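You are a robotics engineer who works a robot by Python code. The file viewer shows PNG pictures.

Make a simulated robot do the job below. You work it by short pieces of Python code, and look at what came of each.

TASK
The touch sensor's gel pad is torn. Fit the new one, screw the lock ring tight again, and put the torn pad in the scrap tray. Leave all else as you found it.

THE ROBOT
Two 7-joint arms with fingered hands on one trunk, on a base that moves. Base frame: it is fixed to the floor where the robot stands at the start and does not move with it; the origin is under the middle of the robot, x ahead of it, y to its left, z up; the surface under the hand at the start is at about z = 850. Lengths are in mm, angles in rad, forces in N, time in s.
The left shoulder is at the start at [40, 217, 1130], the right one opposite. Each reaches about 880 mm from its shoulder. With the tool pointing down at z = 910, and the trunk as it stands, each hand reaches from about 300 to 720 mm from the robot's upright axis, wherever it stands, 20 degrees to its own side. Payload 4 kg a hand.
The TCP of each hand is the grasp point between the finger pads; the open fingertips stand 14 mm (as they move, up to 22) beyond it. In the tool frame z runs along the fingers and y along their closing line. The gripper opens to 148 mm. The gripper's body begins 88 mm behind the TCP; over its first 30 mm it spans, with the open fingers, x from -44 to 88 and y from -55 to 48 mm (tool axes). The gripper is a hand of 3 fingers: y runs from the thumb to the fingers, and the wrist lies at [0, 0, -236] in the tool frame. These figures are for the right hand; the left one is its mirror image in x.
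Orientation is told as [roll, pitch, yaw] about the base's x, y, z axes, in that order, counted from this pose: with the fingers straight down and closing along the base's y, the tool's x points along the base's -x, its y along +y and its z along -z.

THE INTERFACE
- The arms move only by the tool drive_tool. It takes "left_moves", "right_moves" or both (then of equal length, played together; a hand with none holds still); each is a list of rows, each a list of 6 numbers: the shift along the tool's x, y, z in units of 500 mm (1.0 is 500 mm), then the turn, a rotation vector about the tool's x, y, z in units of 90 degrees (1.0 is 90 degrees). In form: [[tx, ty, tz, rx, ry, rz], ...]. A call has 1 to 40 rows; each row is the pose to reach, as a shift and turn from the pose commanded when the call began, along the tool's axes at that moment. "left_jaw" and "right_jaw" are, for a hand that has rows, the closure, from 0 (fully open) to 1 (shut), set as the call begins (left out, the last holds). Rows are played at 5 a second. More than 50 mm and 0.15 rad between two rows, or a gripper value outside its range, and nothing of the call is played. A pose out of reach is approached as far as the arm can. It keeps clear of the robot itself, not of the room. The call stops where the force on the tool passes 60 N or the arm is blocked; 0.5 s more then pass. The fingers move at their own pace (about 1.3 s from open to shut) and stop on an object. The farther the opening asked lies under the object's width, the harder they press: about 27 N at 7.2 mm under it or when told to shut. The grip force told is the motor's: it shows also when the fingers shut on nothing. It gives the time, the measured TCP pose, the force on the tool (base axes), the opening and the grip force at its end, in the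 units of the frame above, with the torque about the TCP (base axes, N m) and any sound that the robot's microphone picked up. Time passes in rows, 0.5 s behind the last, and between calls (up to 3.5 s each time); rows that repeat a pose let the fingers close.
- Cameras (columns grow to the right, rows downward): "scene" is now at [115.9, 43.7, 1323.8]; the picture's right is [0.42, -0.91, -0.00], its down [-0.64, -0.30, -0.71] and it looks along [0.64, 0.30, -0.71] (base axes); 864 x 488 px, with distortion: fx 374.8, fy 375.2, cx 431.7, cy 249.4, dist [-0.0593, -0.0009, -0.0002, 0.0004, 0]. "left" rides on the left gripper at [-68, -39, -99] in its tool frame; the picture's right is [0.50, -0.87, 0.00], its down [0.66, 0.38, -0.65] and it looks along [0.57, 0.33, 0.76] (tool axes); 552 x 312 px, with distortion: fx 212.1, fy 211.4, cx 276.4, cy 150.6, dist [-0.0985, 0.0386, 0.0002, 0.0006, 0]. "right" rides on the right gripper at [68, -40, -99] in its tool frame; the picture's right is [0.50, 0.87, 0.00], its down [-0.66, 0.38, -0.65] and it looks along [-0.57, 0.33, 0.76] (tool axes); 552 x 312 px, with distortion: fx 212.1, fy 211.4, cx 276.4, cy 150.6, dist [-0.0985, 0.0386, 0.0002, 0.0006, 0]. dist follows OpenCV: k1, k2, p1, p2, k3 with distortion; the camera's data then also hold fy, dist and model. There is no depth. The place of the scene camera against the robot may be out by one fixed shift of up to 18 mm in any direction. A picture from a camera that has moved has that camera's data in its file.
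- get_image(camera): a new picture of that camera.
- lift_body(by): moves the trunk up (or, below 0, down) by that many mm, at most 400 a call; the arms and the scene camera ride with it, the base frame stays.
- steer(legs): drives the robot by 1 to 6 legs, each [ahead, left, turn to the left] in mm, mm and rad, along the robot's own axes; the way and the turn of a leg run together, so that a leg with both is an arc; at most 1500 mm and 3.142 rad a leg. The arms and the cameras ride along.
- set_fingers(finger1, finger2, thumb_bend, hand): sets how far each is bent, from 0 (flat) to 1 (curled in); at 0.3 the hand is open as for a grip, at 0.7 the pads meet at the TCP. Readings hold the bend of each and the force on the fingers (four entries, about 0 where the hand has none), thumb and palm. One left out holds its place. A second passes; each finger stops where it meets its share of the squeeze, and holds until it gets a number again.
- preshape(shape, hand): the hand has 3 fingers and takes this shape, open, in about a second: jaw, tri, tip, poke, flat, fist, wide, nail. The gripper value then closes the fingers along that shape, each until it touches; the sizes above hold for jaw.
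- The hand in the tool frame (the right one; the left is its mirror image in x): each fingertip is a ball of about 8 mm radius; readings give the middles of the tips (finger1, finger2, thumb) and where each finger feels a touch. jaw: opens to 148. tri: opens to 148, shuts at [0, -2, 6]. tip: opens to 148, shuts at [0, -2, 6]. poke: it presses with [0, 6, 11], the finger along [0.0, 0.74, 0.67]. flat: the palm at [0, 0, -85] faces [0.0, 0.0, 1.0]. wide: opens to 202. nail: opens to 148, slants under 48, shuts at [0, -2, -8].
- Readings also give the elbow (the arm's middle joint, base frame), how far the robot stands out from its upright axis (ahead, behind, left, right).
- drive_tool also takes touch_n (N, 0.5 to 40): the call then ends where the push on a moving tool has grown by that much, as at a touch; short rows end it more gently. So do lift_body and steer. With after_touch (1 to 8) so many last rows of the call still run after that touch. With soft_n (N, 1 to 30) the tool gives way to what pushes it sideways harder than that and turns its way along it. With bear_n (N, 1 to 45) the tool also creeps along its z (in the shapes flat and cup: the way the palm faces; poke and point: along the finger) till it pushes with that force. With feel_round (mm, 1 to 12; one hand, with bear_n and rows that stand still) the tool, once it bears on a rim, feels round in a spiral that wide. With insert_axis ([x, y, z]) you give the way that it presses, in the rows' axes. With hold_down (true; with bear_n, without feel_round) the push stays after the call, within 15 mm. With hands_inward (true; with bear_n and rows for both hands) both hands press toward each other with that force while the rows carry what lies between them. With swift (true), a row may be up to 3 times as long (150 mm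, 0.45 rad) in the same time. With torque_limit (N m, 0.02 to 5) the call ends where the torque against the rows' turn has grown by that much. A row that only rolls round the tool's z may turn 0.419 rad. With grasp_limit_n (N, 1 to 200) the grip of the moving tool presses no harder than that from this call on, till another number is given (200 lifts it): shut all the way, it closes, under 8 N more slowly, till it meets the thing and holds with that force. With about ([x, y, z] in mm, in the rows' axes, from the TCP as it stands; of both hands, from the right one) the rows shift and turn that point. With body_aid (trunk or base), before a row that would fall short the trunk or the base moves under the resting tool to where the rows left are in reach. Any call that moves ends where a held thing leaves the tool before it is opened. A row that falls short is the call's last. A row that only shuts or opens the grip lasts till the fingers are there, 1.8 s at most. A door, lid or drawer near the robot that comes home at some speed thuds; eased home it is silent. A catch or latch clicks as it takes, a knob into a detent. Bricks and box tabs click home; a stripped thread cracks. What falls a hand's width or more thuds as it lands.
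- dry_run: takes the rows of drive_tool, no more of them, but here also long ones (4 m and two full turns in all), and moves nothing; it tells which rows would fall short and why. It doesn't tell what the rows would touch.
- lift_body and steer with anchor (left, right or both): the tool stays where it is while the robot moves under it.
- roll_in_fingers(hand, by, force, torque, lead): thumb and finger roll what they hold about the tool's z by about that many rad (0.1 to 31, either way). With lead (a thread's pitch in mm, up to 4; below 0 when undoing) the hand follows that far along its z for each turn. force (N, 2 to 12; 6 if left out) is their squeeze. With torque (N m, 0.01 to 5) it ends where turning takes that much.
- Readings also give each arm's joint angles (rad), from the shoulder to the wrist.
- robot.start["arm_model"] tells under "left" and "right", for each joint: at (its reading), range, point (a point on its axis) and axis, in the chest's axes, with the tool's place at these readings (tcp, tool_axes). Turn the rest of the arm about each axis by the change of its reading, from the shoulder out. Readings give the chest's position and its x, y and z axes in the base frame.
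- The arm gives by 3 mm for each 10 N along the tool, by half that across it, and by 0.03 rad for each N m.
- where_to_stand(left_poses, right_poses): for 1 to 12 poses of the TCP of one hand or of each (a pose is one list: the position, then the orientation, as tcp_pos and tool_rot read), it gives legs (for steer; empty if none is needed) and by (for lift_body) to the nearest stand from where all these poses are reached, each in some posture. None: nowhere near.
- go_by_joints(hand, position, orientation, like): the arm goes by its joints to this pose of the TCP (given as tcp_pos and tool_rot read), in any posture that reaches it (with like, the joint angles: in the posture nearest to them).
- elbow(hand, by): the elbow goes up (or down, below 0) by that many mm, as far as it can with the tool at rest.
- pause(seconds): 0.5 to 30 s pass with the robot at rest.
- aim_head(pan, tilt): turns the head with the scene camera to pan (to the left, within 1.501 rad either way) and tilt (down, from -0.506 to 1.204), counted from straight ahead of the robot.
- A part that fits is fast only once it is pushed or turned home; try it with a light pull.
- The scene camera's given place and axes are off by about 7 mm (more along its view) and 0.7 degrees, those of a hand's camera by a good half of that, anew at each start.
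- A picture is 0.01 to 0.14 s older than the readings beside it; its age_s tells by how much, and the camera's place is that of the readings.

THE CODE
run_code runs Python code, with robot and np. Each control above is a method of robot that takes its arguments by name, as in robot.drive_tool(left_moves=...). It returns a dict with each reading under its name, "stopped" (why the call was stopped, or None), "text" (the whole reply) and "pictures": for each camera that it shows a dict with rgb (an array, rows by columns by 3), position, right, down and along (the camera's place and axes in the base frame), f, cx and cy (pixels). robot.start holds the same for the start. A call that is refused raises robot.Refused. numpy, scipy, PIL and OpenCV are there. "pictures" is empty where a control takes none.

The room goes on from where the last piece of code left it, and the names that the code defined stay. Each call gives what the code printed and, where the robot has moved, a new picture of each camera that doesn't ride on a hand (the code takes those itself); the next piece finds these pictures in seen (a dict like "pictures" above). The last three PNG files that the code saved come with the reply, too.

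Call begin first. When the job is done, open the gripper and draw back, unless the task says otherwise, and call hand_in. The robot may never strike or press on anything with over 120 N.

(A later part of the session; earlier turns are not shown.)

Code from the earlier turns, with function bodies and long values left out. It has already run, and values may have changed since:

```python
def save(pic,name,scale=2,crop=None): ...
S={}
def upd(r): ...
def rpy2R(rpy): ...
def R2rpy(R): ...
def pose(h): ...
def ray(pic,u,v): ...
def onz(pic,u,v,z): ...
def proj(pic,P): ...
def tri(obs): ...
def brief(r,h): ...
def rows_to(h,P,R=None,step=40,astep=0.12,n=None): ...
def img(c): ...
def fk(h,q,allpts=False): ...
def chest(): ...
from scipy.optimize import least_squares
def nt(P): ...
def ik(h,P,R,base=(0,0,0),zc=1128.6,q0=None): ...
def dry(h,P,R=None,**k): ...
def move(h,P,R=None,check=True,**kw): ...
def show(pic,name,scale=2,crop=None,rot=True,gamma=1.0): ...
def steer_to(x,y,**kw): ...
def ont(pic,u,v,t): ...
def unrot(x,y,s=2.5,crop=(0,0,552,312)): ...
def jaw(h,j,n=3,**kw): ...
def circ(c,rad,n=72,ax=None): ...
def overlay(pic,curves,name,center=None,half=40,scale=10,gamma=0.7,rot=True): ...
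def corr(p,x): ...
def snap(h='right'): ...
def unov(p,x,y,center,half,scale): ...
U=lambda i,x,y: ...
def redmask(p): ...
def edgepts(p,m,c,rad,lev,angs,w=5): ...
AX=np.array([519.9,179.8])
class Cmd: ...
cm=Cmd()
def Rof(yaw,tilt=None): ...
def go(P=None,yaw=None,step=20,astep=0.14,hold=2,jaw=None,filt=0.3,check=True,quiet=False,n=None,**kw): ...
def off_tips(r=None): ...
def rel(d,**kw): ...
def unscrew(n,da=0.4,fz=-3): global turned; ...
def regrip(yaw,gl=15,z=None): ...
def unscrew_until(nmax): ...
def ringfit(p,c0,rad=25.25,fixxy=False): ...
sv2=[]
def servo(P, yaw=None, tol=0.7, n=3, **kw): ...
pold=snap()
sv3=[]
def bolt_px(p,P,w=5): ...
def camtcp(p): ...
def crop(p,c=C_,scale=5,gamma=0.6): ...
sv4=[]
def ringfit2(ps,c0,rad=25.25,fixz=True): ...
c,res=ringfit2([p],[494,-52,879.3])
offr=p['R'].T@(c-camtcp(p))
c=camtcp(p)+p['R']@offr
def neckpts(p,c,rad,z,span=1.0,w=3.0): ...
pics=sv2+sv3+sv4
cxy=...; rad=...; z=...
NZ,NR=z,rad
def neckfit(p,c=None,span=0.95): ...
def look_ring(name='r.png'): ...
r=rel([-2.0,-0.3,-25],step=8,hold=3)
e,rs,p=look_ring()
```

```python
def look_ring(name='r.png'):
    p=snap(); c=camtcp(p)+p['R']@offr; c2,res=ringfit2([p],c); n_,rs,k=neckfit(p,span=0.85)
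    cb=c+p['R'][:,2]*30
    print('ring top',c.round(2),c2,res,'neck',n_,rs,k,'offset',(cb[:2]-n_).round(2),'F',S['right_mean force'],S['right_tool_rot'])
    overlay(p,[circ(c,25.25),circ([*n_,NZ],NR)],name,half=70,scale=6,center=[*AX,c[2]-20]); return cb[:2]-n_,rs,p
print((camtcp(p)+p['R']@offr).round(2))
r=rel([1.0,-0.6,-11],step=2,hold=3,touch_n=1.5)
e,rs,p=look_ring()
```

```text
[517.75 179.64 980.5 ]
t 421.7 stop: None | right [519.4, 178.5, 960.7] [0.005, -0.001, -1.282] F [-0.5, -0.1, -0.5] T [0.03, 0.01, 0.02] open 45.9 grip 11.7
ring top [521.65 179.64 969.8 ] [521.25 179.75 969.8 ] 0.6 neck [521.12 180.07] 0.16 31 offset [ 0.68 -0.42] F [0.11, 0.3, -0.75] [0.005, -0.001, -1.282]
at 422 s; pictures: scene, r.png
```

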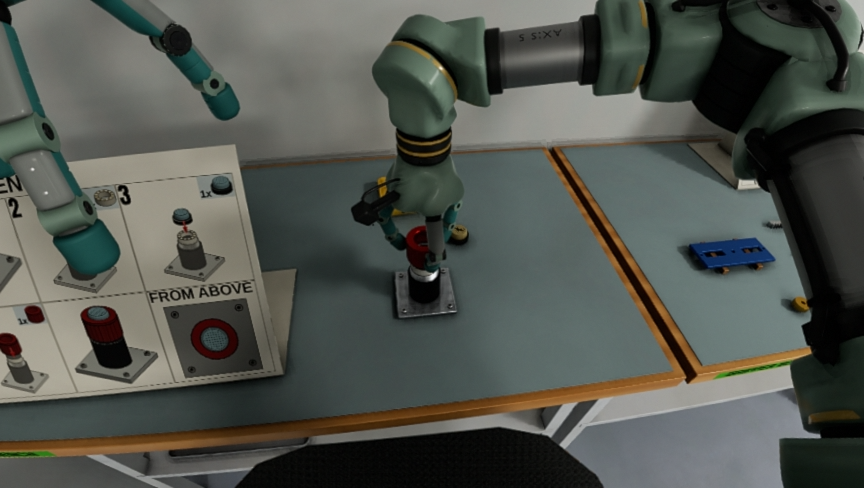

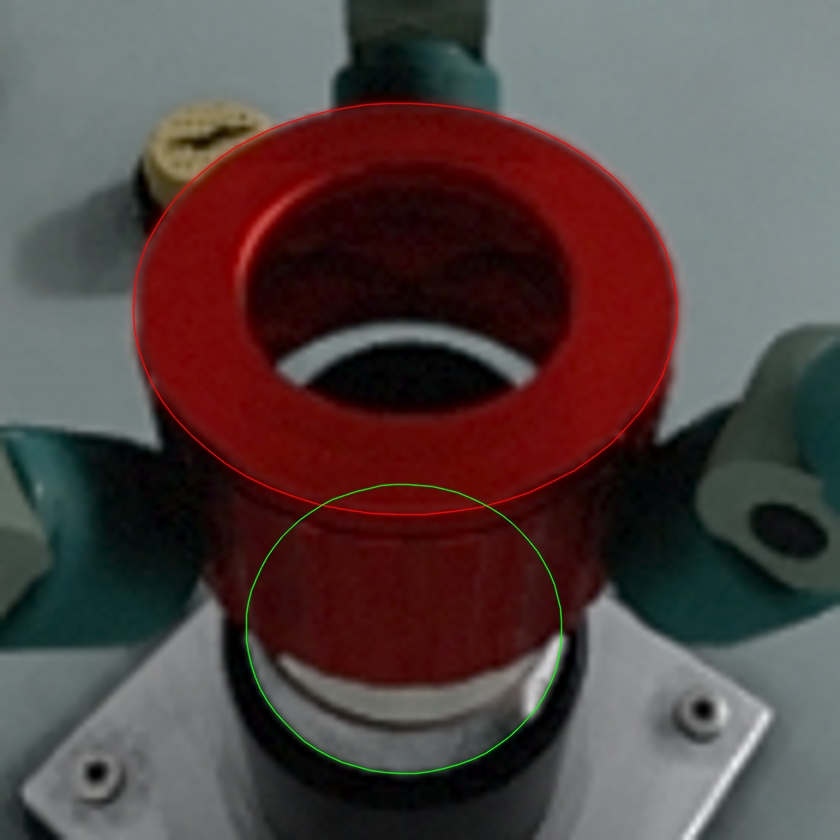

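```python
r=rel([-0.4,0.3,-13],step=1.3,hold=2,touch_n=1.5)
e,rs,p=look_ring('a.png')
if not r['stopped']:
    d=np.clip(-e*0.7,-1,1) if rs<0.35 else np.zeros(2)
    r=rel([d[0],d[1],-5],step=1,hold=2,touch_n=1.5)
    e,rs,p=look_ring('r.png')
```

```text
t 425.0 stop: None | right [519.6, 179.3, 948.3] [0.005, -0.001, -1.282] F [-0.1, 0.5, -1.1] T [0.01, -0.01, -0.02] open 45.9 grip 12.2
ring top [520.85 179.84 958.  ] [520.3  180.11 958.  ] 0.56 neck [521.53 179.83] 0.17 31 offset [-0.53  0.02] F [0.15, -0.1, -0.44] [0.005, -0.001, -1.282]
t 427.3 stop: None | right [519.5, 178.5, 942.0] [0.005, -0.001, -1.282] F [0.5, -0.2, -1.2] T [-0.03, 0.0, 0.01] open 45.9 grip 12.1
ring top [519.65 179.24 952.1 ] [519.77 179.61 952.1 ] 0.97 neck [520.59 180.02] 0.23 31 offset [-0.79 -0.77] F [-0.04, 0.29, -0.79] [0.005, -0.001, -1.282]
at 428 s; pictures: scene, a.png, r.png
```

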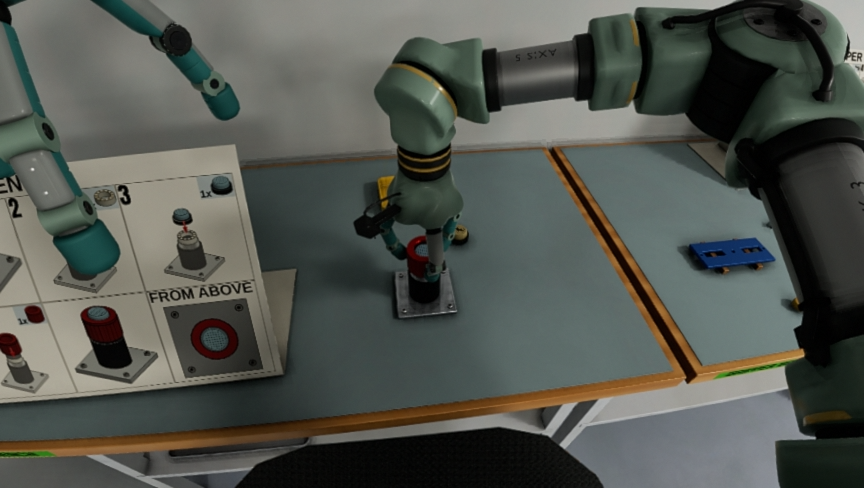

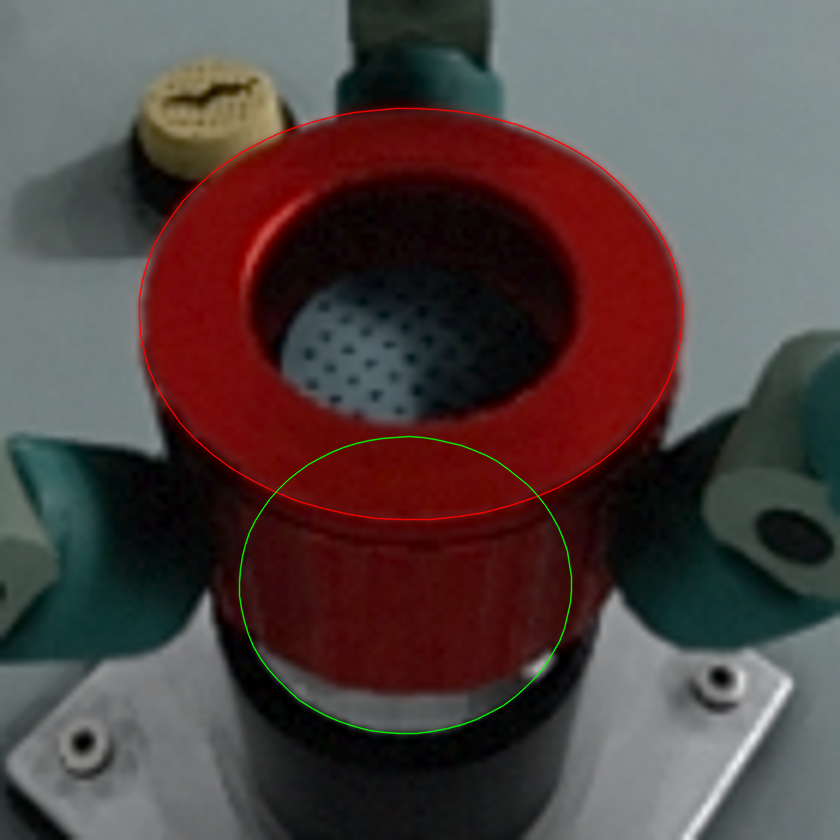

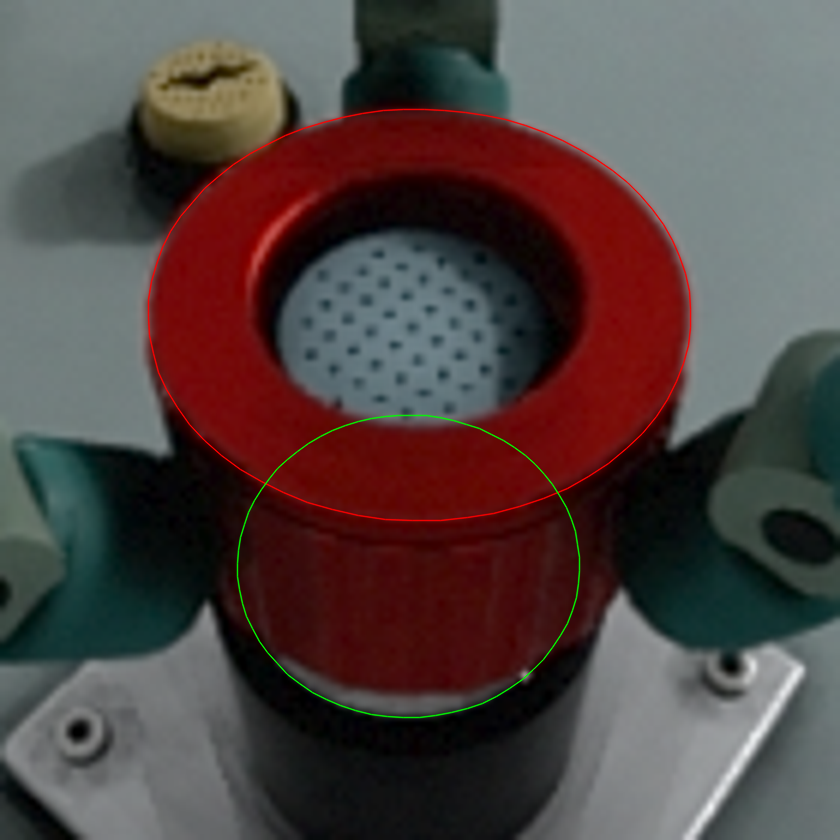

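```python
r=rel([0.6,0.6,-1],hold=2,touch_n=2)
r=rel([0,0,-10],step=0.7,hold=0,touch_n=2.5)
e,rs,p=look_ring('r.png'); print(cm.P)
```

```text
t 428.8 stop: None | right [521.7, 179.0, 941.6] [0.005, -0.001, -1.282] F [-0.3, 0.2, -1.1] T [-0.01, -0.03, 0.0] open 46.0 grip 11.4
t 431.5 stop: stopped in row 11 (right hand): the force on the tool changed by as much as was asked; the commanded pose now lies on the row's line, as far along as the tool got | right [520.1, 179.1, 936.4] [0.005, -0.001, -1.284] F [-2.2, 0.9, 1.9] T [-0.02, 0.03, -0.03] open 46.1 grip 11.4
ring top [519.44 179.22 946.3 ] [519.34 179.76 946.3 ] 1.08 neck [518.84 179.73] 0.46 31 offset [ 0.75 -0.5 ] F [-0.69, 0.87, 1.66] [0.005, -0.001, -1.284]
[519.89162059 179.69658149 936.4       ]
at 432 s; pictures: scene, r.png
```

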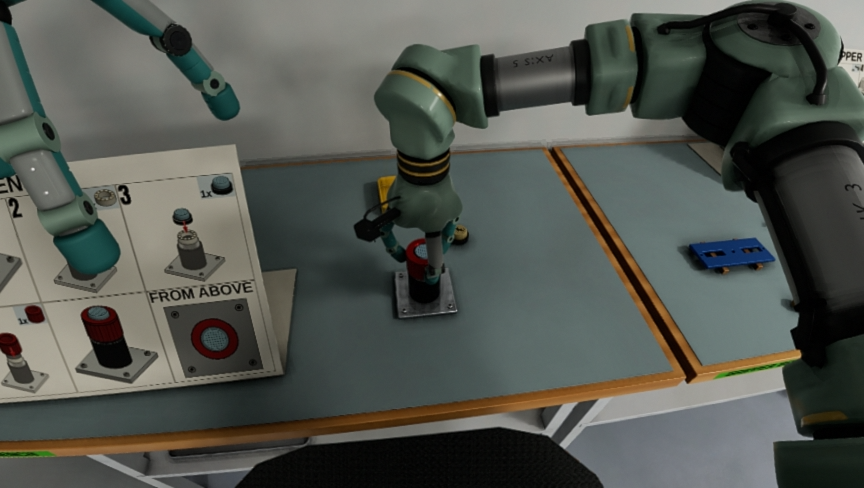

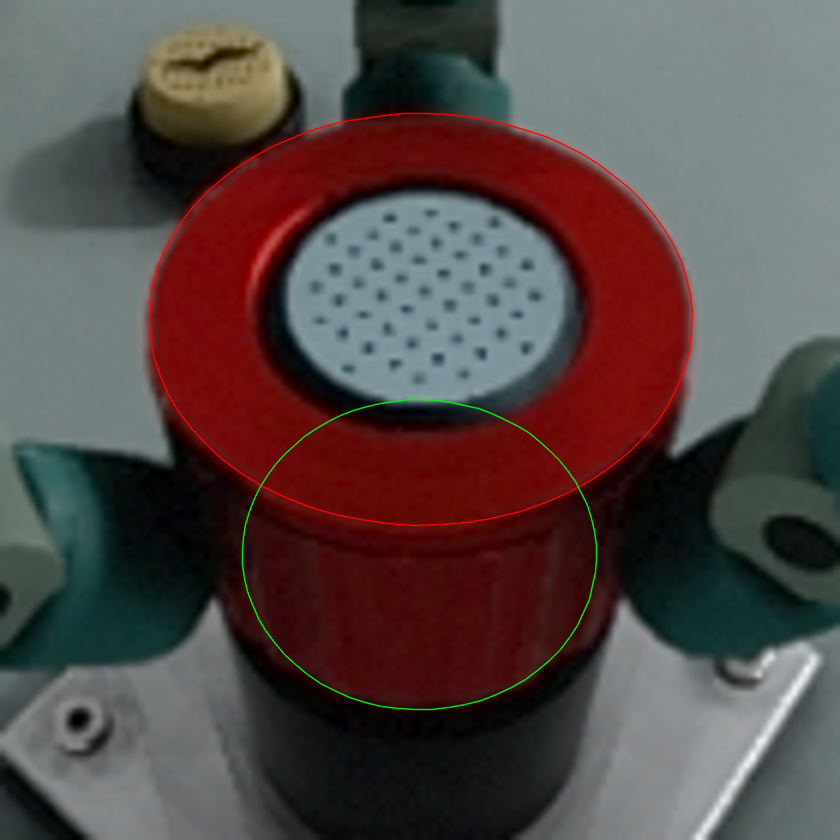

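```python
screwed=0
def screw(n,da=0.4,fz=3,tl=0.25,astep=0.1):
    global screwed
    for i in range(n):
        F=np.array(S['right_mean force']); d=np.r_[np.clip(F[:2]*0.1,-.6,.6),np.clip(0.25*(F[2]-fz),-0.8,0.8)-0.1]
        y0=cm.yaw; P1=cm.P+d
        r=go(P1,yaw=cm.yaw-da,astep=astep,hold=2,filt=0,torque_limit=tl,quiet=True); screwed+=y0-cm.yaw
        if r['stopped']: cm.P=P1; upd(robot.pause(seconds=0.5))
        print(round(screwed,2),'yaw',round(cm.yaw,2),'cmd',cm.P.round(1),r['right_tcp_pos'],r['right_tool_rot'][:2],S['right_mean force'],r['right_torque'],r['stopped'],[r[k] for k in r if 'sound' in k])
        if r['stopped']: return r['stopped']
screw(7)
p=snap(); show(p,'r.png',5,(180,50,372,230),gamma=0.7)
```

```text
0.4 yaw 4.6 cmd [519.8 179.8 936. ] [520.4, 178.9, 936.2] [0.002, 0.0] [-1.59, 0.72, 2.65] [0.05, 0.04, 0.01] None []
0.8 yaw 4.2 cmd [519.7 179.9 935.8] [520.2, 179.4, 935.9] [0.0, -0.001] [-0.27, 0.07, 3.18] [0.01, -0.02, 0.02] None []
1.2 yaw 3.8 cmd [519.6 179.9 935.7] [520.1, 179.5, 936.0] [0.002, 0.006] [-0.6, 0.8, 1.62] [0.01, 0.11, 0.05] None []
1.6 yaw 3.4 cmd [519.6 179.9 935.3] [519.5, 180.1, 935.8] [0.001, 0.0] [-0.56, 0.82, 0.85] [-0.03, 0.03, 0.05] None []
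2.0 yaw 3.0 cmd [519.5 180.  934.6] [519.4, 180.1, 935.5] [-0.003, 0.001] [-0.22, 0.68, 2.36] [0.0, 0.0, 0.02] None []
2.4 yaw 2.6 cmd [519.5 180.1 934.4] [519.4, 180.3, 935.4] [-0.003, 0.004] [-0.62, 1.31, 3.35] [0.01, 0.02, 0.04] None []
2.8 yaw 2.2 cmd [519.4 180.2 934.4] [519.6, 180.4, 934.2] [-0.007, 0.002] [1.37, -0.41, 3.49] [-0.01, 0.01, 0.01] None []
at 442 s; pictures: scene, r.png
```

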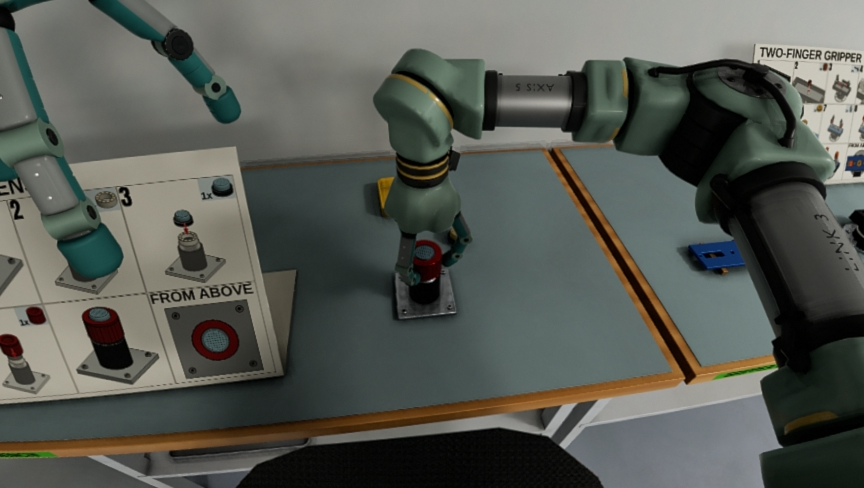

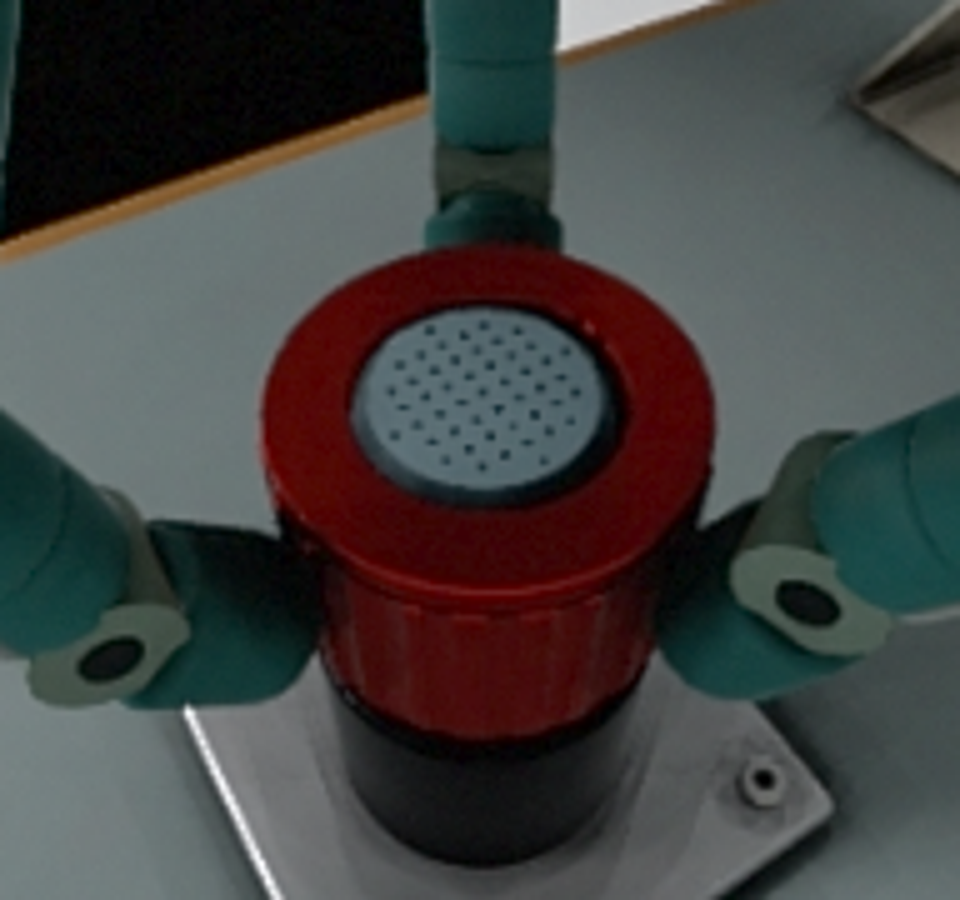

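```python
screw(7)
print(S['right_joint angles'])
z0=cm.P[2]
for i in range(5):
    r=rel([0,0,1],hold=3,quiet=True); print(r['right_tcp_pos'],r['right_mean force'])
    if r['right_mean force'][2]<-4: break
r=rel([0,0,z0+0.5-cm.P[2]],hold=3); print(r['right_mean force'])
p=snap(); show(p,'r.png',5,(180,50,372,230),gamma=0.7); print(ringfit2([p],[*AX,944.5],fixz=False))
```

```text
3.2 yaw 1.8 cmd [519.6 180.1 934.5] [520.0, 180.2, 934.2] [-0.006, -0.002] [-0.35, 0.63, 1.35] [-0.01, 0.02, 0.07] None []
3.6 yaw 1.4 cmd [519.6 180.2 934. ] [519.8, 179.9, 933.9] [-0.006, -0.004] [0.97, 0.39, 2.89] [0.07, -0.05, 0.03] None []
4.0 yaw 1.0 cmd [519.7 180.2 933.8] [520.4, 180.1, 934.5] [0.003, -0.003] [1.45, 0.16, 3.23] [-0.01, -0.03, 0.05] None []
4.4 yaw 0.6 cmd [519.9 180.2 933.8] [520.3, 180.2, 934.4] [-0.003, -0.004] [1.32, -0.54, 3.82] [-0.02, 0.03, 0.04] None []
4.8 yaw 0.2 cmd [520.  180.2 933.9] [520.1, 180.0, 934.3] [-0.003, -0.008] [1.76, -0.83, 3.13] [0.0, -0.01, 0.04] None []
5.2 yaw -0.2 cmd [520.2 180.1 933.8] [520.1, 179.9, 934.2] [0.002, -0.006] [0.34, -1.05, 3.83] [0.02, 0.01, 0.01] None []
5.6 yaw -0.6 cmd [520.2 180.  934. ] [519.9, 179.9, 934.1] [0.003, 0.001] [-0.45, -1.43, 3.29] [-0.04, 0.01, 0.06] None []
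[1.473, 0.302, -1.297, 1.7, -2.48, 2.297, 2.813]
[519.9, 180.0, 934.3] [0.25, -1.43, 1.46]
[520.0, 179.8, 934.8] [-0.31, 0.18, -2.93]
[520.3, 179.9, 934.9] [-2.12, -1.14, -4.87]
t 455.1 stop: None | right [520.2, 180.0, 934.5] [0.004, -0.002, -0.598] F [-0.7, -1.9, -0.6] T [-0.03, -0.01, 0.01] open 47.5 grip 12.0
[-1.48, -1.94, -1.03]
(array([518.63, 180.63, 944.87]), np.float64(0.92))
at 456 s; pictures: scene, r.png
```

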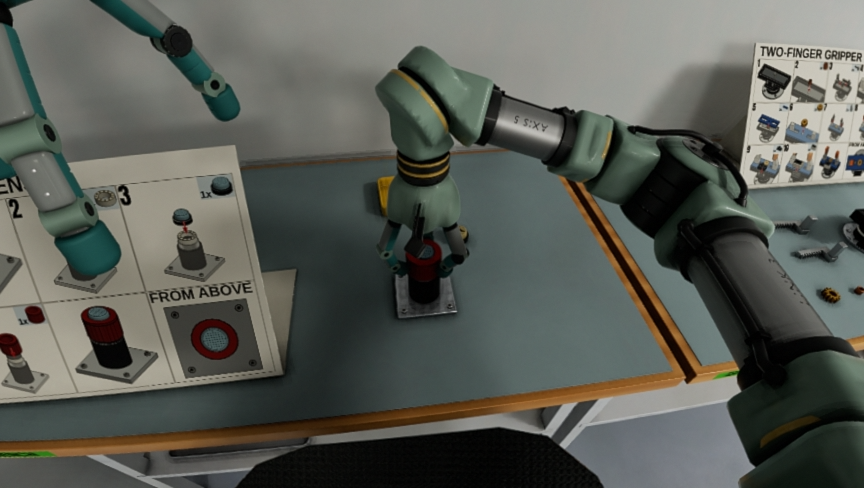

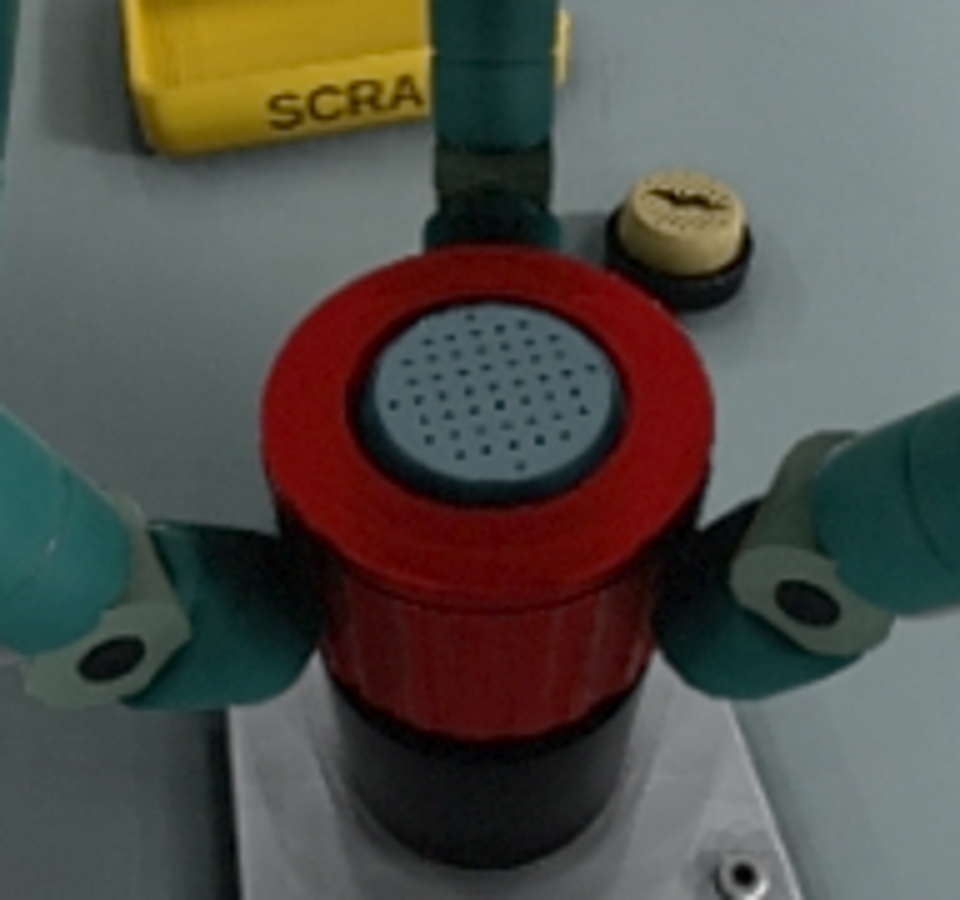

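```python
for k in range(2):
    regrip(5.0,gl=15)
    st=screw(14,fz=2)
    if st: break
p=snap(); show(p,'r.png',5,(180,50,372,230),gamma=0.7)
```

```text
0.55 open 67.5 grip 0.1 [[35.7, 20.1, 4.7], [-35.5, 19.7, 6.2], [-0.1, -41.9, 6.2]] [0.52, 0.52, 0.52] [0.0, 0.0, 0.1, 0.1, 0.1, 0.1] None
free pos [520.3, 180.6, 934.1] [-0.33, -0.68, -0.16]
t 462.0 stop: None | right [519.8, 180.4, 934.1] [0.0, 0.0, -1.283] F [-0.6, -0.1, -0.5] T [0.04, 0.0, 0.0] open 67.5 grip 0.0
[1.887, 0.29, -1.881, 1.693, -1.759, 1.581, -2.47]
1.0 open 47.1 grip 14.6 [[25.6, 14.5, 4.8], [-26.6, 15.8, 5.5], [0.0, -30.7, 6.1]] [0.58, 0.58, 0.57] [12.4, 13.6, 0.0, 0.0, 14.0, 0.0] None
[-0.09114261 -0.93756225] [-0.61, -0.24, -0.05] [520.2, 179.6, 932.6]
6.0 yaw 4.6 cmd [520.1 179.9 933.8] [520.3, 179.5, 932.5] [-0.002, 0.002] [-0.72, 0.35, -0.09] [0.03, 0.04, 0.0] None []
6.4 yaw 4.2 cmd [520.1 180.  933.2] [520.5, 179.5, 932.3] [-0.001, -0.002] [-1.23, 0.91, 0.48] [0.01, 0.02, 0.01] None []
6.8 yaw 3.8 cmd [519.9 180.1 932.7] [520.3, 179.9, 931.9] [0.002, 0.006] [-0.52, 0.6, 0.51] [-0.02, -0.01, 0.04] None []
7.2 yaw 3.4 cmd [519.9 180.1 932.3] [520.4, 179.7, 931.6] [-0.003, 0.007] [2.05, 1.28, 3.29] [0.02, -0.01, 0.04] None []
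7.6 yaw 3.0 cmd [520.1 180.3 932.5] [520.5, 179.5, 931.7] [-0.001, 0.002] [2.14, 0.97, 1.13] [0.02, 0.0, 0.02] None []
8.0 yaw 2.6 cmd [520.3 180.4 932.2] [521.6, 180.7, 932.6] [-0.005, 0.003] [2.72, 0.86, 2.48] [-0.01, 0.02, 0.06] None []
8.4 yaw 2.2 cmd [520.6 180.4 932.2] [521.5, 180.7, 932.3] [-0.003, 0.003] [2.44, -1.86, 3.93] [-0.03, 0.05, 0.05] None []
8.8 yaw 1.8 cmd [520.8 180.3 932.6] [521.6, 180.4, 932.5] [-0.004, -0.008] [0.24, -1.42, 1.4] [0.01, 0.0, -0.02] None []
9.2 yaw 1.4 cmd [520.8 180.1 932.3] [520.2, 179.7, 932.7] [-0.001, -0.005] [0.44, 0.12, 0.7] [0.02, -0.02, 0.02] None []
9.6 yaw 1.0 cmd [520.9 180.1 931.9] [520.3, 180.1, 932.7] [0.003, -0.004] [-1.36, -1.85, 2.01] [0.02, 0.05, 0.04] None []
10.0 yaw 0.6 cmd [520.8 179.9 931.8] [519.9, 180.1, 932.5] [0.001, -0.004] [-1.56, -2.52, 2.88] [-0.01, 0.05, 0.04] None []
10.4 yaw 0.2 cmd [520.6 179.7 931.9] [519.8, 180.0, 932.4] [0.004, 0.001] [-3.17, -0.59, 3.04] [0.0, -0.03, 0.04] None []
10.8 yaw -0.2 cmd [520.3 179.6 932.1] [519.8, 178.3, 932.3] [0.002, 0.001] [-2.23, 0.29, 0.55] [-0.01, 0.01, 0.03] None []
11.2 yaw -0.6 cmd [520.1 179.7 931.6] [519.4, 178.5, 932.0] [0.006, -0.004] [-1.27, 0.77, 2.53] [0.01, 0.0, 0.03] None []
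0.55 open 66.6 grip 0.1 [[36.5, 20.8, 5.2], [-35.8, 21.2, 6.4], [-0.6, -40.6, 5.6]] [0.52, 0.52, 0.52] [0.0, 0.0, 0.0, 0.0, 0.1, 0.0] None
free pos [520.5, 179.2, 930.7] [-0.54, 0.29, 1.16]
t 490.0 stop: None | right [521.1, 179.1, 930.6] [0.001, 0.005, -1.283] F [-0.3, -0.1, -0.9] T [0.03, 0.0, -0.02] open 66.9 grip 0.0
[1.885, 0.3, -1.885, 1.703, -1.761, 1.569, -2.464]
1.0 open 46.6 grip 15.1 [[28.1, 16.7, 5.4], [-26.7, 15.6, 4.9], [0.0, -29.9, 5.0]] [0.57, 0.58, 0.58] [12.7, 13.0, 0.0, 0.0, 12.5, 0.1] None
[0.93194622 1.33301638] [0.01, -0.04, 0.22] [519.2, 178.8, 930.2]
11.6 yaw 4.6 cmd [520.1 179.7 931.1] [518.9, 179.0, 929.7] [-0.001, 0.001] [-2.47, -2.12, 2.04] [0.02, 0.03, 0.03] None []
12.0 yaw 4.2 cmd [519.8 179.4 931. ] [518.7, 179.6, 929.9] [0.0, 0.001] [-1.1, -0.47, 2.79] [-0.04, -0.04, 0.04] None []
12.4 yaw 3.8 cmd [519.7 179.4 931.1] [518.7, 180.1, 930.0] [0.001, 0.001] [-3.16, 1.56, 1.39] [0.02, -0.02, 0.03] None []
12.8 yaw 3.4 cmd [519.4 179.5 930.8] [519.1, 181.8, 930.4] [-0.003, 0.001] [-1.31, 2.23, 2.51] [-0.02, -0.01, 0.03] None []
13.2 yaw 3.0 cmd [519.3 179.8 930.9] [519.7, 181.4, 929.3] [-0.002, 0.0] [-0.16, 1.46, 1.3] [-0.02, -0.03, 0.03] None []
13.6 yaw 2.6 cmd [519.2 179.9 930.6] [520.2, 181.6, 929.1] [-0.003, 0.003] [0.46, 3.52, 2.68] [-0.01, -0.02, 0.02] None []
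14.0 yaw 2.2 cmd [519.3 180.3 930.6] [519.5, 180.8, 929.3] [-0.008, 0.004] [2.88, 4.63, 0.63] [-0.04, -0.01, 0.06] None []
14.4 yaw 1.8 cmd [519.6 180.7 930.2] [521.5, 181.5, 930.0] [-0.009, 0.0] [2.3, 3.04, 2.22] [0.0, 0.03, 0.08] None []
14.8 yaw 1.4 cmd [519.8 181.  930.2] [520.9, 181.4, 929.9] [0.001, -0.005] [3.08, 1.15, 2.51] [0.01, 0.05, 0.07] None []
15.2 yaw 1.0 cmd [520.1 181.2 930.2] [521.2, 181.0, 929.9] [-0.007, -0.004] [2.64, -0.81, 1.47] [-0.02, 0.04, 0.03] None []
15.6 yaw 0.6 cmd [520.4 181.1 930. ] [521.3, 180.0, 929.6] [-0.002, -0.005] [2.64, -1.76, 2.95] [-0.05, 0.02, 0.07] None []
16.0 yaw 0.2 cmd [520.6 180.9 930.1] [521.2, 179.5, 929.6] [-0.003, -0.004] [0.77, -2.76, 1.6] [0.02, 0.02, 0.03] None []
16.4 yaw -0.2 cmd [520.7 180.6 929.9] [520.8, 177.4, 928.6] [0.002, 0.001] [-0.71, -3.63, 3.04] [-0.02, 0.0, 0.04] None []
16.8 yaw -0.6 cmd [520.6 180.3 930.1] [520.3, 177.3, 928.7] [0.003, 0.005] [-0.46, -3.8, 1.29] [-0.02, -0.03, 0.05] None []
at 512 s; pictures: scene, r.png
```

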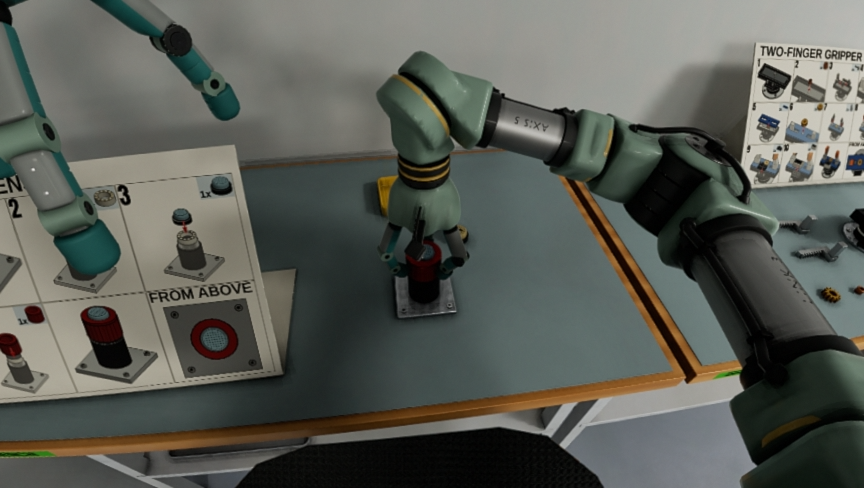

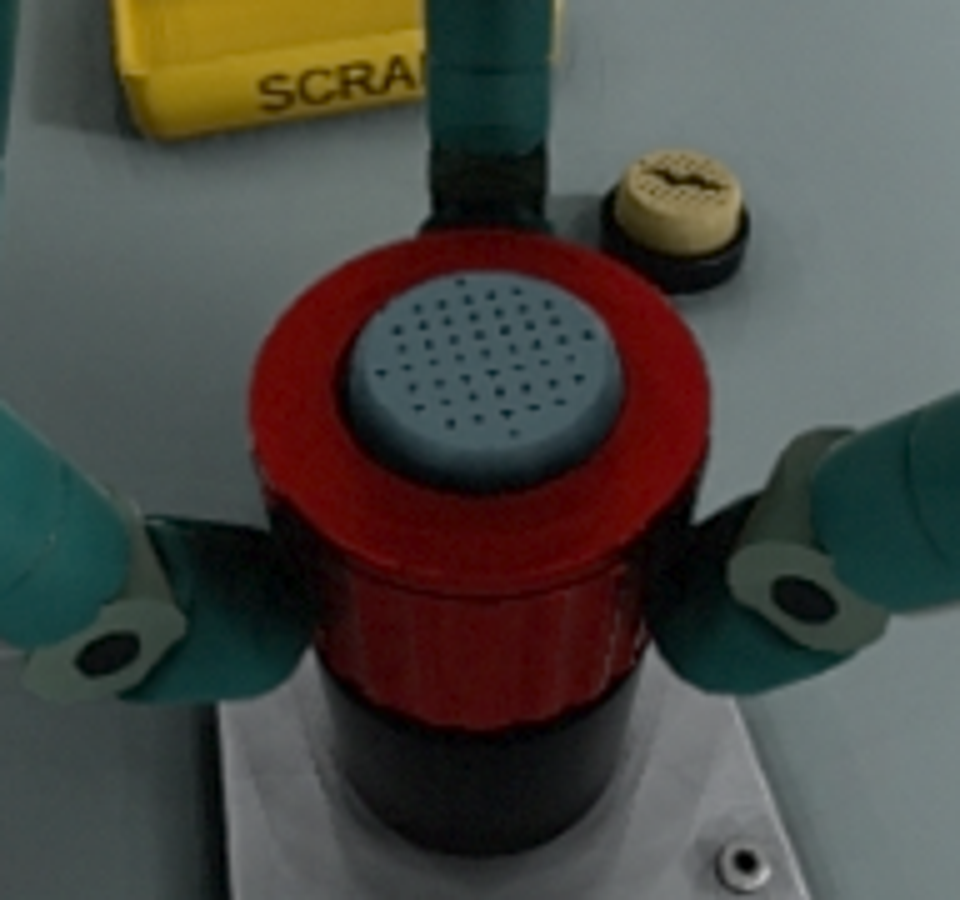

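```python
cm.P[:2]=[520.3,180.2]
regrip(5.0,gl=15,z=930.5)
st=screw(14,fz=2,tl=0.2)
if not st:
    regrip(4.2,gl=27,z=930)
p=snap(); show(p,'r.png',5,(180,50,372,230),gamma=0.7)
```

```text
0.55 open 67.1 grip 0.0 [[35.4, 20.2, 5.4], [-34.4, 20.0, 6.0], [0.4, -42.4, 4.9]] [0.52, 0.52, 0.51] [0.0, 0.0, 0.0, 0.1, 0.1, 0.0] None
free pos [520.6, 179.6, 928.8] [0.15, -0.59, 0.37]
t 518.8 stop: None | right [520.5, 179.8, 929.4] [0.002, 0.001, -1.285] F [-0.4, -0.7, -0.5] T [0.0, 0.02, -0.03] open 67.1 grip 0.0
[1.874, 0.295, -1.897, 1.705, -1.766, 1.553, -2.449]
1.0 open 46.0 grip 15.0 [[26.9, 15.2, 6.3], [-27.4, 15.9, 5.8], [0.3, -29.2, 6.1]] [0.58, 0.58, 0.58] [13.9, 13.4, 0.1, 0.1, 13.3, 0.1] None
[ 1.4622752 -0.0414928] [-0.06, 0.6, 0.11] [520.6, 180.0, 929.1]
17.2 yaw 4.6 cmd [520.3 180.3 929.9] [519.8, 179.7, 930.2] [-0.001, 0.001] [-3.59, 1.07, 0.18] [0.0, 0.01, 0.01] None []
17.6 yaw 4.2 cmd [519.9 180.4 929.4] [519.7, 180.0, 929.8] [-0.002, 0.003] [-1.25, 1.47, -0.3] [-0.05, 0.04, 0.0] None []
18.0 yaw 3.8 cmd [519.8 180.5 928.7] [519.6, 179.4, 928.3] [0.004, 0.004] [0.16, 0.75, 0.64] [0.0, 0.06, -0.02] None []
18.4 yaw 3.4 cmd [519.8 180.6 928.3] [519.9, 179.7, 928.1] [-0.002, 0.003] [0.53, 0.04, 2.53] [-0.05, -0.02, 0.0] None []
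18.8 yaw 3.0 cmd [519.9 180.6 928.3] [520.1, 179.5, 928.2] [-0.002, -0.002] [0.21, 2.06, 0.54] [-0.04, -0.02, 0.01] None []
19.2 yaw 2.6 cmd [519.9 180.8 927.8] [519.6, 180.7, 928.2] [-0.001, 0.0] [1.03, 1.59, 0.71] [-0.05, 0.04, 0.0] None []
19.6 yaw 2.2 cmd [520.  181.  927.4] [519.9, 180.8, 927.8] [-0.001, -0.004] [0.57, -1.0, 4.86] [-0.04, 0.05, 0.04] None []
20.0 yaw 1.8 cmd [520.1 180.9 928. ] [521.6, 180.4, 927.2] [-0.004, -0.005] [0.33, -2.16, 1.7] [-0.04, 0.03, 0.03] None []
20.4 yaw 1.4 cmd [520.1 180.6 927.8] [521.7, 179.9, 927.1] [0.001, -0.003] [0.03, 0.04, 0.55] [-0.01, 0.04, -0.01] None []
20.8 yaw 1.0 cmd [520.1 180.6 927.4] [521.6, 180.1, 926.8] [-0.004, -0.001] [-0.6, -3.51, 3.53] [-0.01, 0.02, 0.01] None []
21.2 yaw 0.6 cmd [520.  180.3 927.7] [521.6, 179.6, 928.6] [0.0, 0.002] [-2.43, -1.68, 3.84] [0.01, 0.01, 0.07] None []
21.6 yaw 0.2 cmd [519.8 180.1 928. ] [521.1, 179.5, 928.6] [0.0, 0.0] [-0.47, -1.27, 3.47] [0.03, 0.04, 0.02] None []
22.0 yaw -0.2 cmd [519.7 180.  928.3] [519.3, 179.3, 928.3] [0.005, -0.001] [0.46, 0.01, 2.97] [0.01, -0.01, 0.04] None []
22.4 yaw -0.6 cmd [519.8 180.  928.4] [519.2, 179.6, 927.9] [0.006, -0.002] [-0.22, -1.37, 3.42] [0.04, -0.06, 0.04] None []
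0.55 open 66.0 grip 0.0 [[36.0, 20.7, 5.4], [-36.4, 21.3, 6.0], [0.2, -41.2, 5.6]] [0.52, 0.52, 0.52] [0.0, 0.1, 0.0, 0.0, 0.0, 0.1] None
free pos [519.6, 179.7, 925.4] [0.01, -0.17, 0.83]
t 547.5 stop: None | right [520.9, 179.1, 927.9] [-0.005, 0.006, -2.087] F [0.2, -0.1, -0.2] T [0.04, -0.01, 0.02] open 66.1 grip 0.1
[1.857, 0.304, -1.862, 1.702, -1.792, 1.59, -1.662]
1.0 open 46.7 grip 27.2 [[27.4, 15.7, 4.9], [-25.5, 15.7, 5.0], [0.3, -30.2, 4.7]] [0.58, 0.59, 0.57] [23.5, 22.7, 0.0, 0.1, 25.3, 0.0] None
[0.79106303 0.6433072 ] [-0.72, 0.02, 0.02] [520.3, 180.1, 925.5]
at 550 s; pictures: scene, r.png
```

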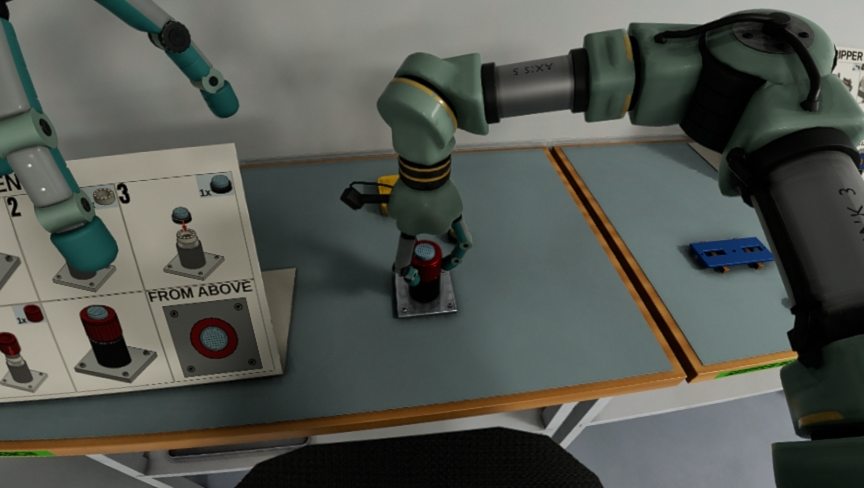

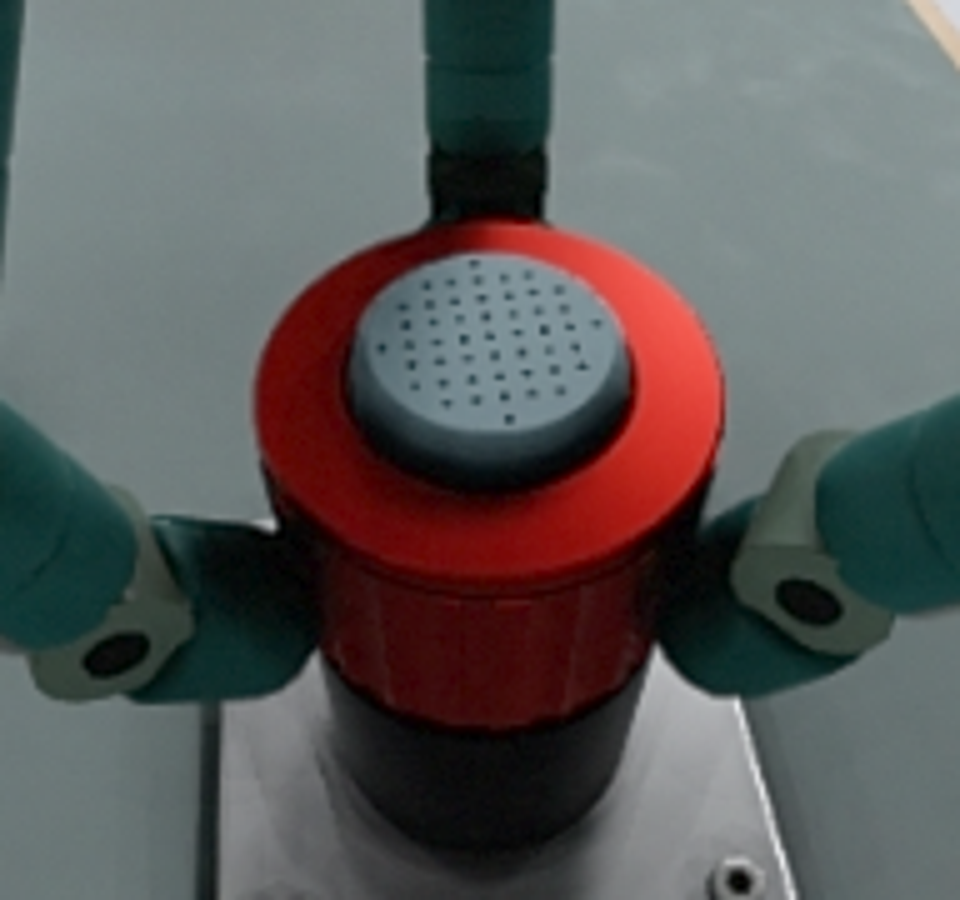

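```python
def tq(n=3):
    T=[]
    for i in range(n): T.append(upd(robot.pause(seconds=0.5))['right_torque'][2])
    return round(float(np.mean(T)),3)
for i in range(20):
    st=screw(1,da=0.2,fz=1,tl=0.2,astep=0.05)
    if st or S['right_torque'][2]>0.13: break
print(tq())
```

```text
22.6 yaw 4.0 cmd [519.7 180.  929.7] [520.1, 179.9, 925.6] [-0.003, 0.007] [-1.07, 0.26, 0.04] [0.08, 0.04, 0.04] None []
22.8 yaw 3.8 cmd [519.6 180.  929.3] [520.1, 180.1, 925.8] [-0.004, 0.002] [-4.06, -0.88, -5.2] [0.05, 0.0, 0.07] None []
23.0 yaw 3.6 cmd [519.2 179.9 928.4] [519.8, 180.3, 925.6] [-0.004, 0.0] [-1.56, -2.0, 0.13] [0.02, -0.04, 0.05] None []
23.2 yaw 3.4 cmd [519.  179.7 928.1] [521.3, 179.5, 925.7] [-0.005, 0.003] [-1.36, 0.02, -0.17] [-0.02, -0.05, 0.05] None []
23.4 yaw 3.2 cmd [518.9 179.7 927.7] [521.2, 179.7, 925.7] [-0.004, 0.0] [-1.13, 0.9, -0.04] [0.02, -0.03, 0.05] None []
23.6 yaw 3.0 cmd [518.7 179.8 927.4] [521.2, 179.9, 925.8] [-0.005, -0.002] [-1.31, 1.21, -2.01] [0.02, -0.05, 0.05] None []
23.8 yaw 2.8 cmd [518.6 179.9 926.5] [521.2, 180.0, 925.3] [-0.005, 0.0] [-1.06, 0.77, 0.19] [-0.01, -0.03, 0.04] None []
24.0 yaw 2.6 cmd [518.5 180.  926.2] [519.1, 180.3, 925.6] [-0.008, 0.0] [-0.15, 0.8, 0.57] [0.02, -0.03, 0.04] None []
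24.2 yaw 2.4 cmd [518.5 180.1 926. ] [519.2, 180.6, 925.3] [-0.005, 0.0] [0.27, 0.77, 3.72] [-0.01, -0.06, 0.06] None []
24.4 yaw 2.2 cmd [518.5 180.2 926.6] [519.3, 180.7, 925.3] [-0.006, 0.003] [-0.41, 1.89, 2.83] [0.04, -0.02, 0.03] None []
24.6 yaw 2.0 cmd [518.5 180.3 926.9] [519.4, 180.8, 925.3] [-0.009, 0.0] [-0.04, 1.0, 3.17] [-0.01, -0.04, 0.01] None []
24.8 yaw 1.8 cmd [518.5 180.4 927.4] [519.0, 180.9, 925.4] [-0.009, -0.005] [2.05, 1.18, 0.01] [-0.02, -0.03, 0.14] None []
0.147
at 572 s; pictures: scene
```

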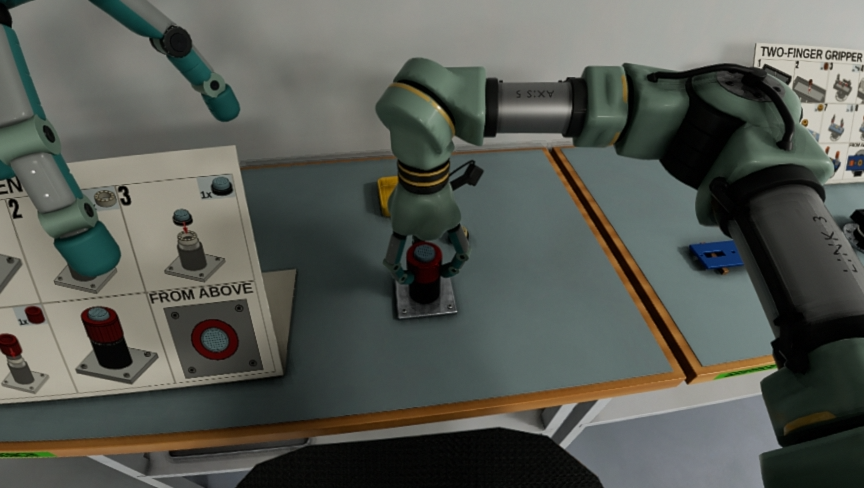

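```python
for i in range(12):
    y0=cm.yaw
    r=go(yaw=cm.yaw-0.06,astep=0.03,hold=1,filt=0,torque_limit=0.25,quiet=True); screwed+=y0-cm.yaw
    T0=r['right_torque'][2]; snd=[r[k] for k in r if 'sound' in k]; st=r['stopped']; T=tq(2)
    print(round(screwed,2),S['right_tool_rot'][2],T0,T,S['right_mean force'],st,snd,S['right_touch'])
    if max(T,(T+T0)/2)>0.46 or st or snd: break
p=snap(); show(p,'r.png',5,(180,50,372,230),gamma=0.7)
```

```text
24.86 1.743 0.18 0.175 [2.97, 3.46, 0.44] None [] [[22.9, 12.6, 5.1], [-21.1, 12.2, 4.9], [1.2, -27.5, 4.7]]
24.92 1.685 0.17 0.2 [0.04, 3.31, -0.19] None [] [[23.3, 12.2, 3.9], [-21.6, 11.9, 5.3], [0.6, -26.5, 4.9]]
24.98 1.626 0.22 0.25 [-0.56, 0.92, 0.4] None [] [[23.1, 12.2, 5.5], [-20.3, 12.0, 4.9], [1.0, -27.0, 5.0]]
25.04 1.569 0.32 0.295 [2.49, 0.89, -1.76] None [] [[23.1, 12.5, 5.1], [-20.9, 12.3, 4.3], [1.1, -27.2, 4.9]]
25.1 1.511 0.33 0.37 [3.18, 2.75, -0.17] None [] [[23.2, 10.8, 5.7], [-20.9, 11.5, 5.0], [1.5, -27.0, 4.9]]
25.16 1.452 0.37 0.36 [3.66, 1.1, 0.01] None [] [[22.8, 11.2, 4.7], [-21.0, 10.8, 4.9], [1.2, -26.7, 4.6]]
25.22 1.389 0.39 0.375 [3.09, 3.41, -0.02] None [] [[23.0, 11.0, 5.2], [-21.9, 10.4, 4.7], [0.8, -27.4, 5.6]]
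25.28 1.328 0.31 0.31 [2.32, -1.13, -0.02] None [] [[23.2, 10.2, 4.6], [-21.4, 12.1, 4.9], [-0.8, -26.7, 4.9]]
25.34 1.277 0.57 0.665 [2.99, -1.4, -0.2] None [] [[21.2, 9.9, 5.3], [-21.7, 12.2, 4.9], [-0.2, -27.3, 5.1]]
at 596 s; pictures: scene, r.png
```

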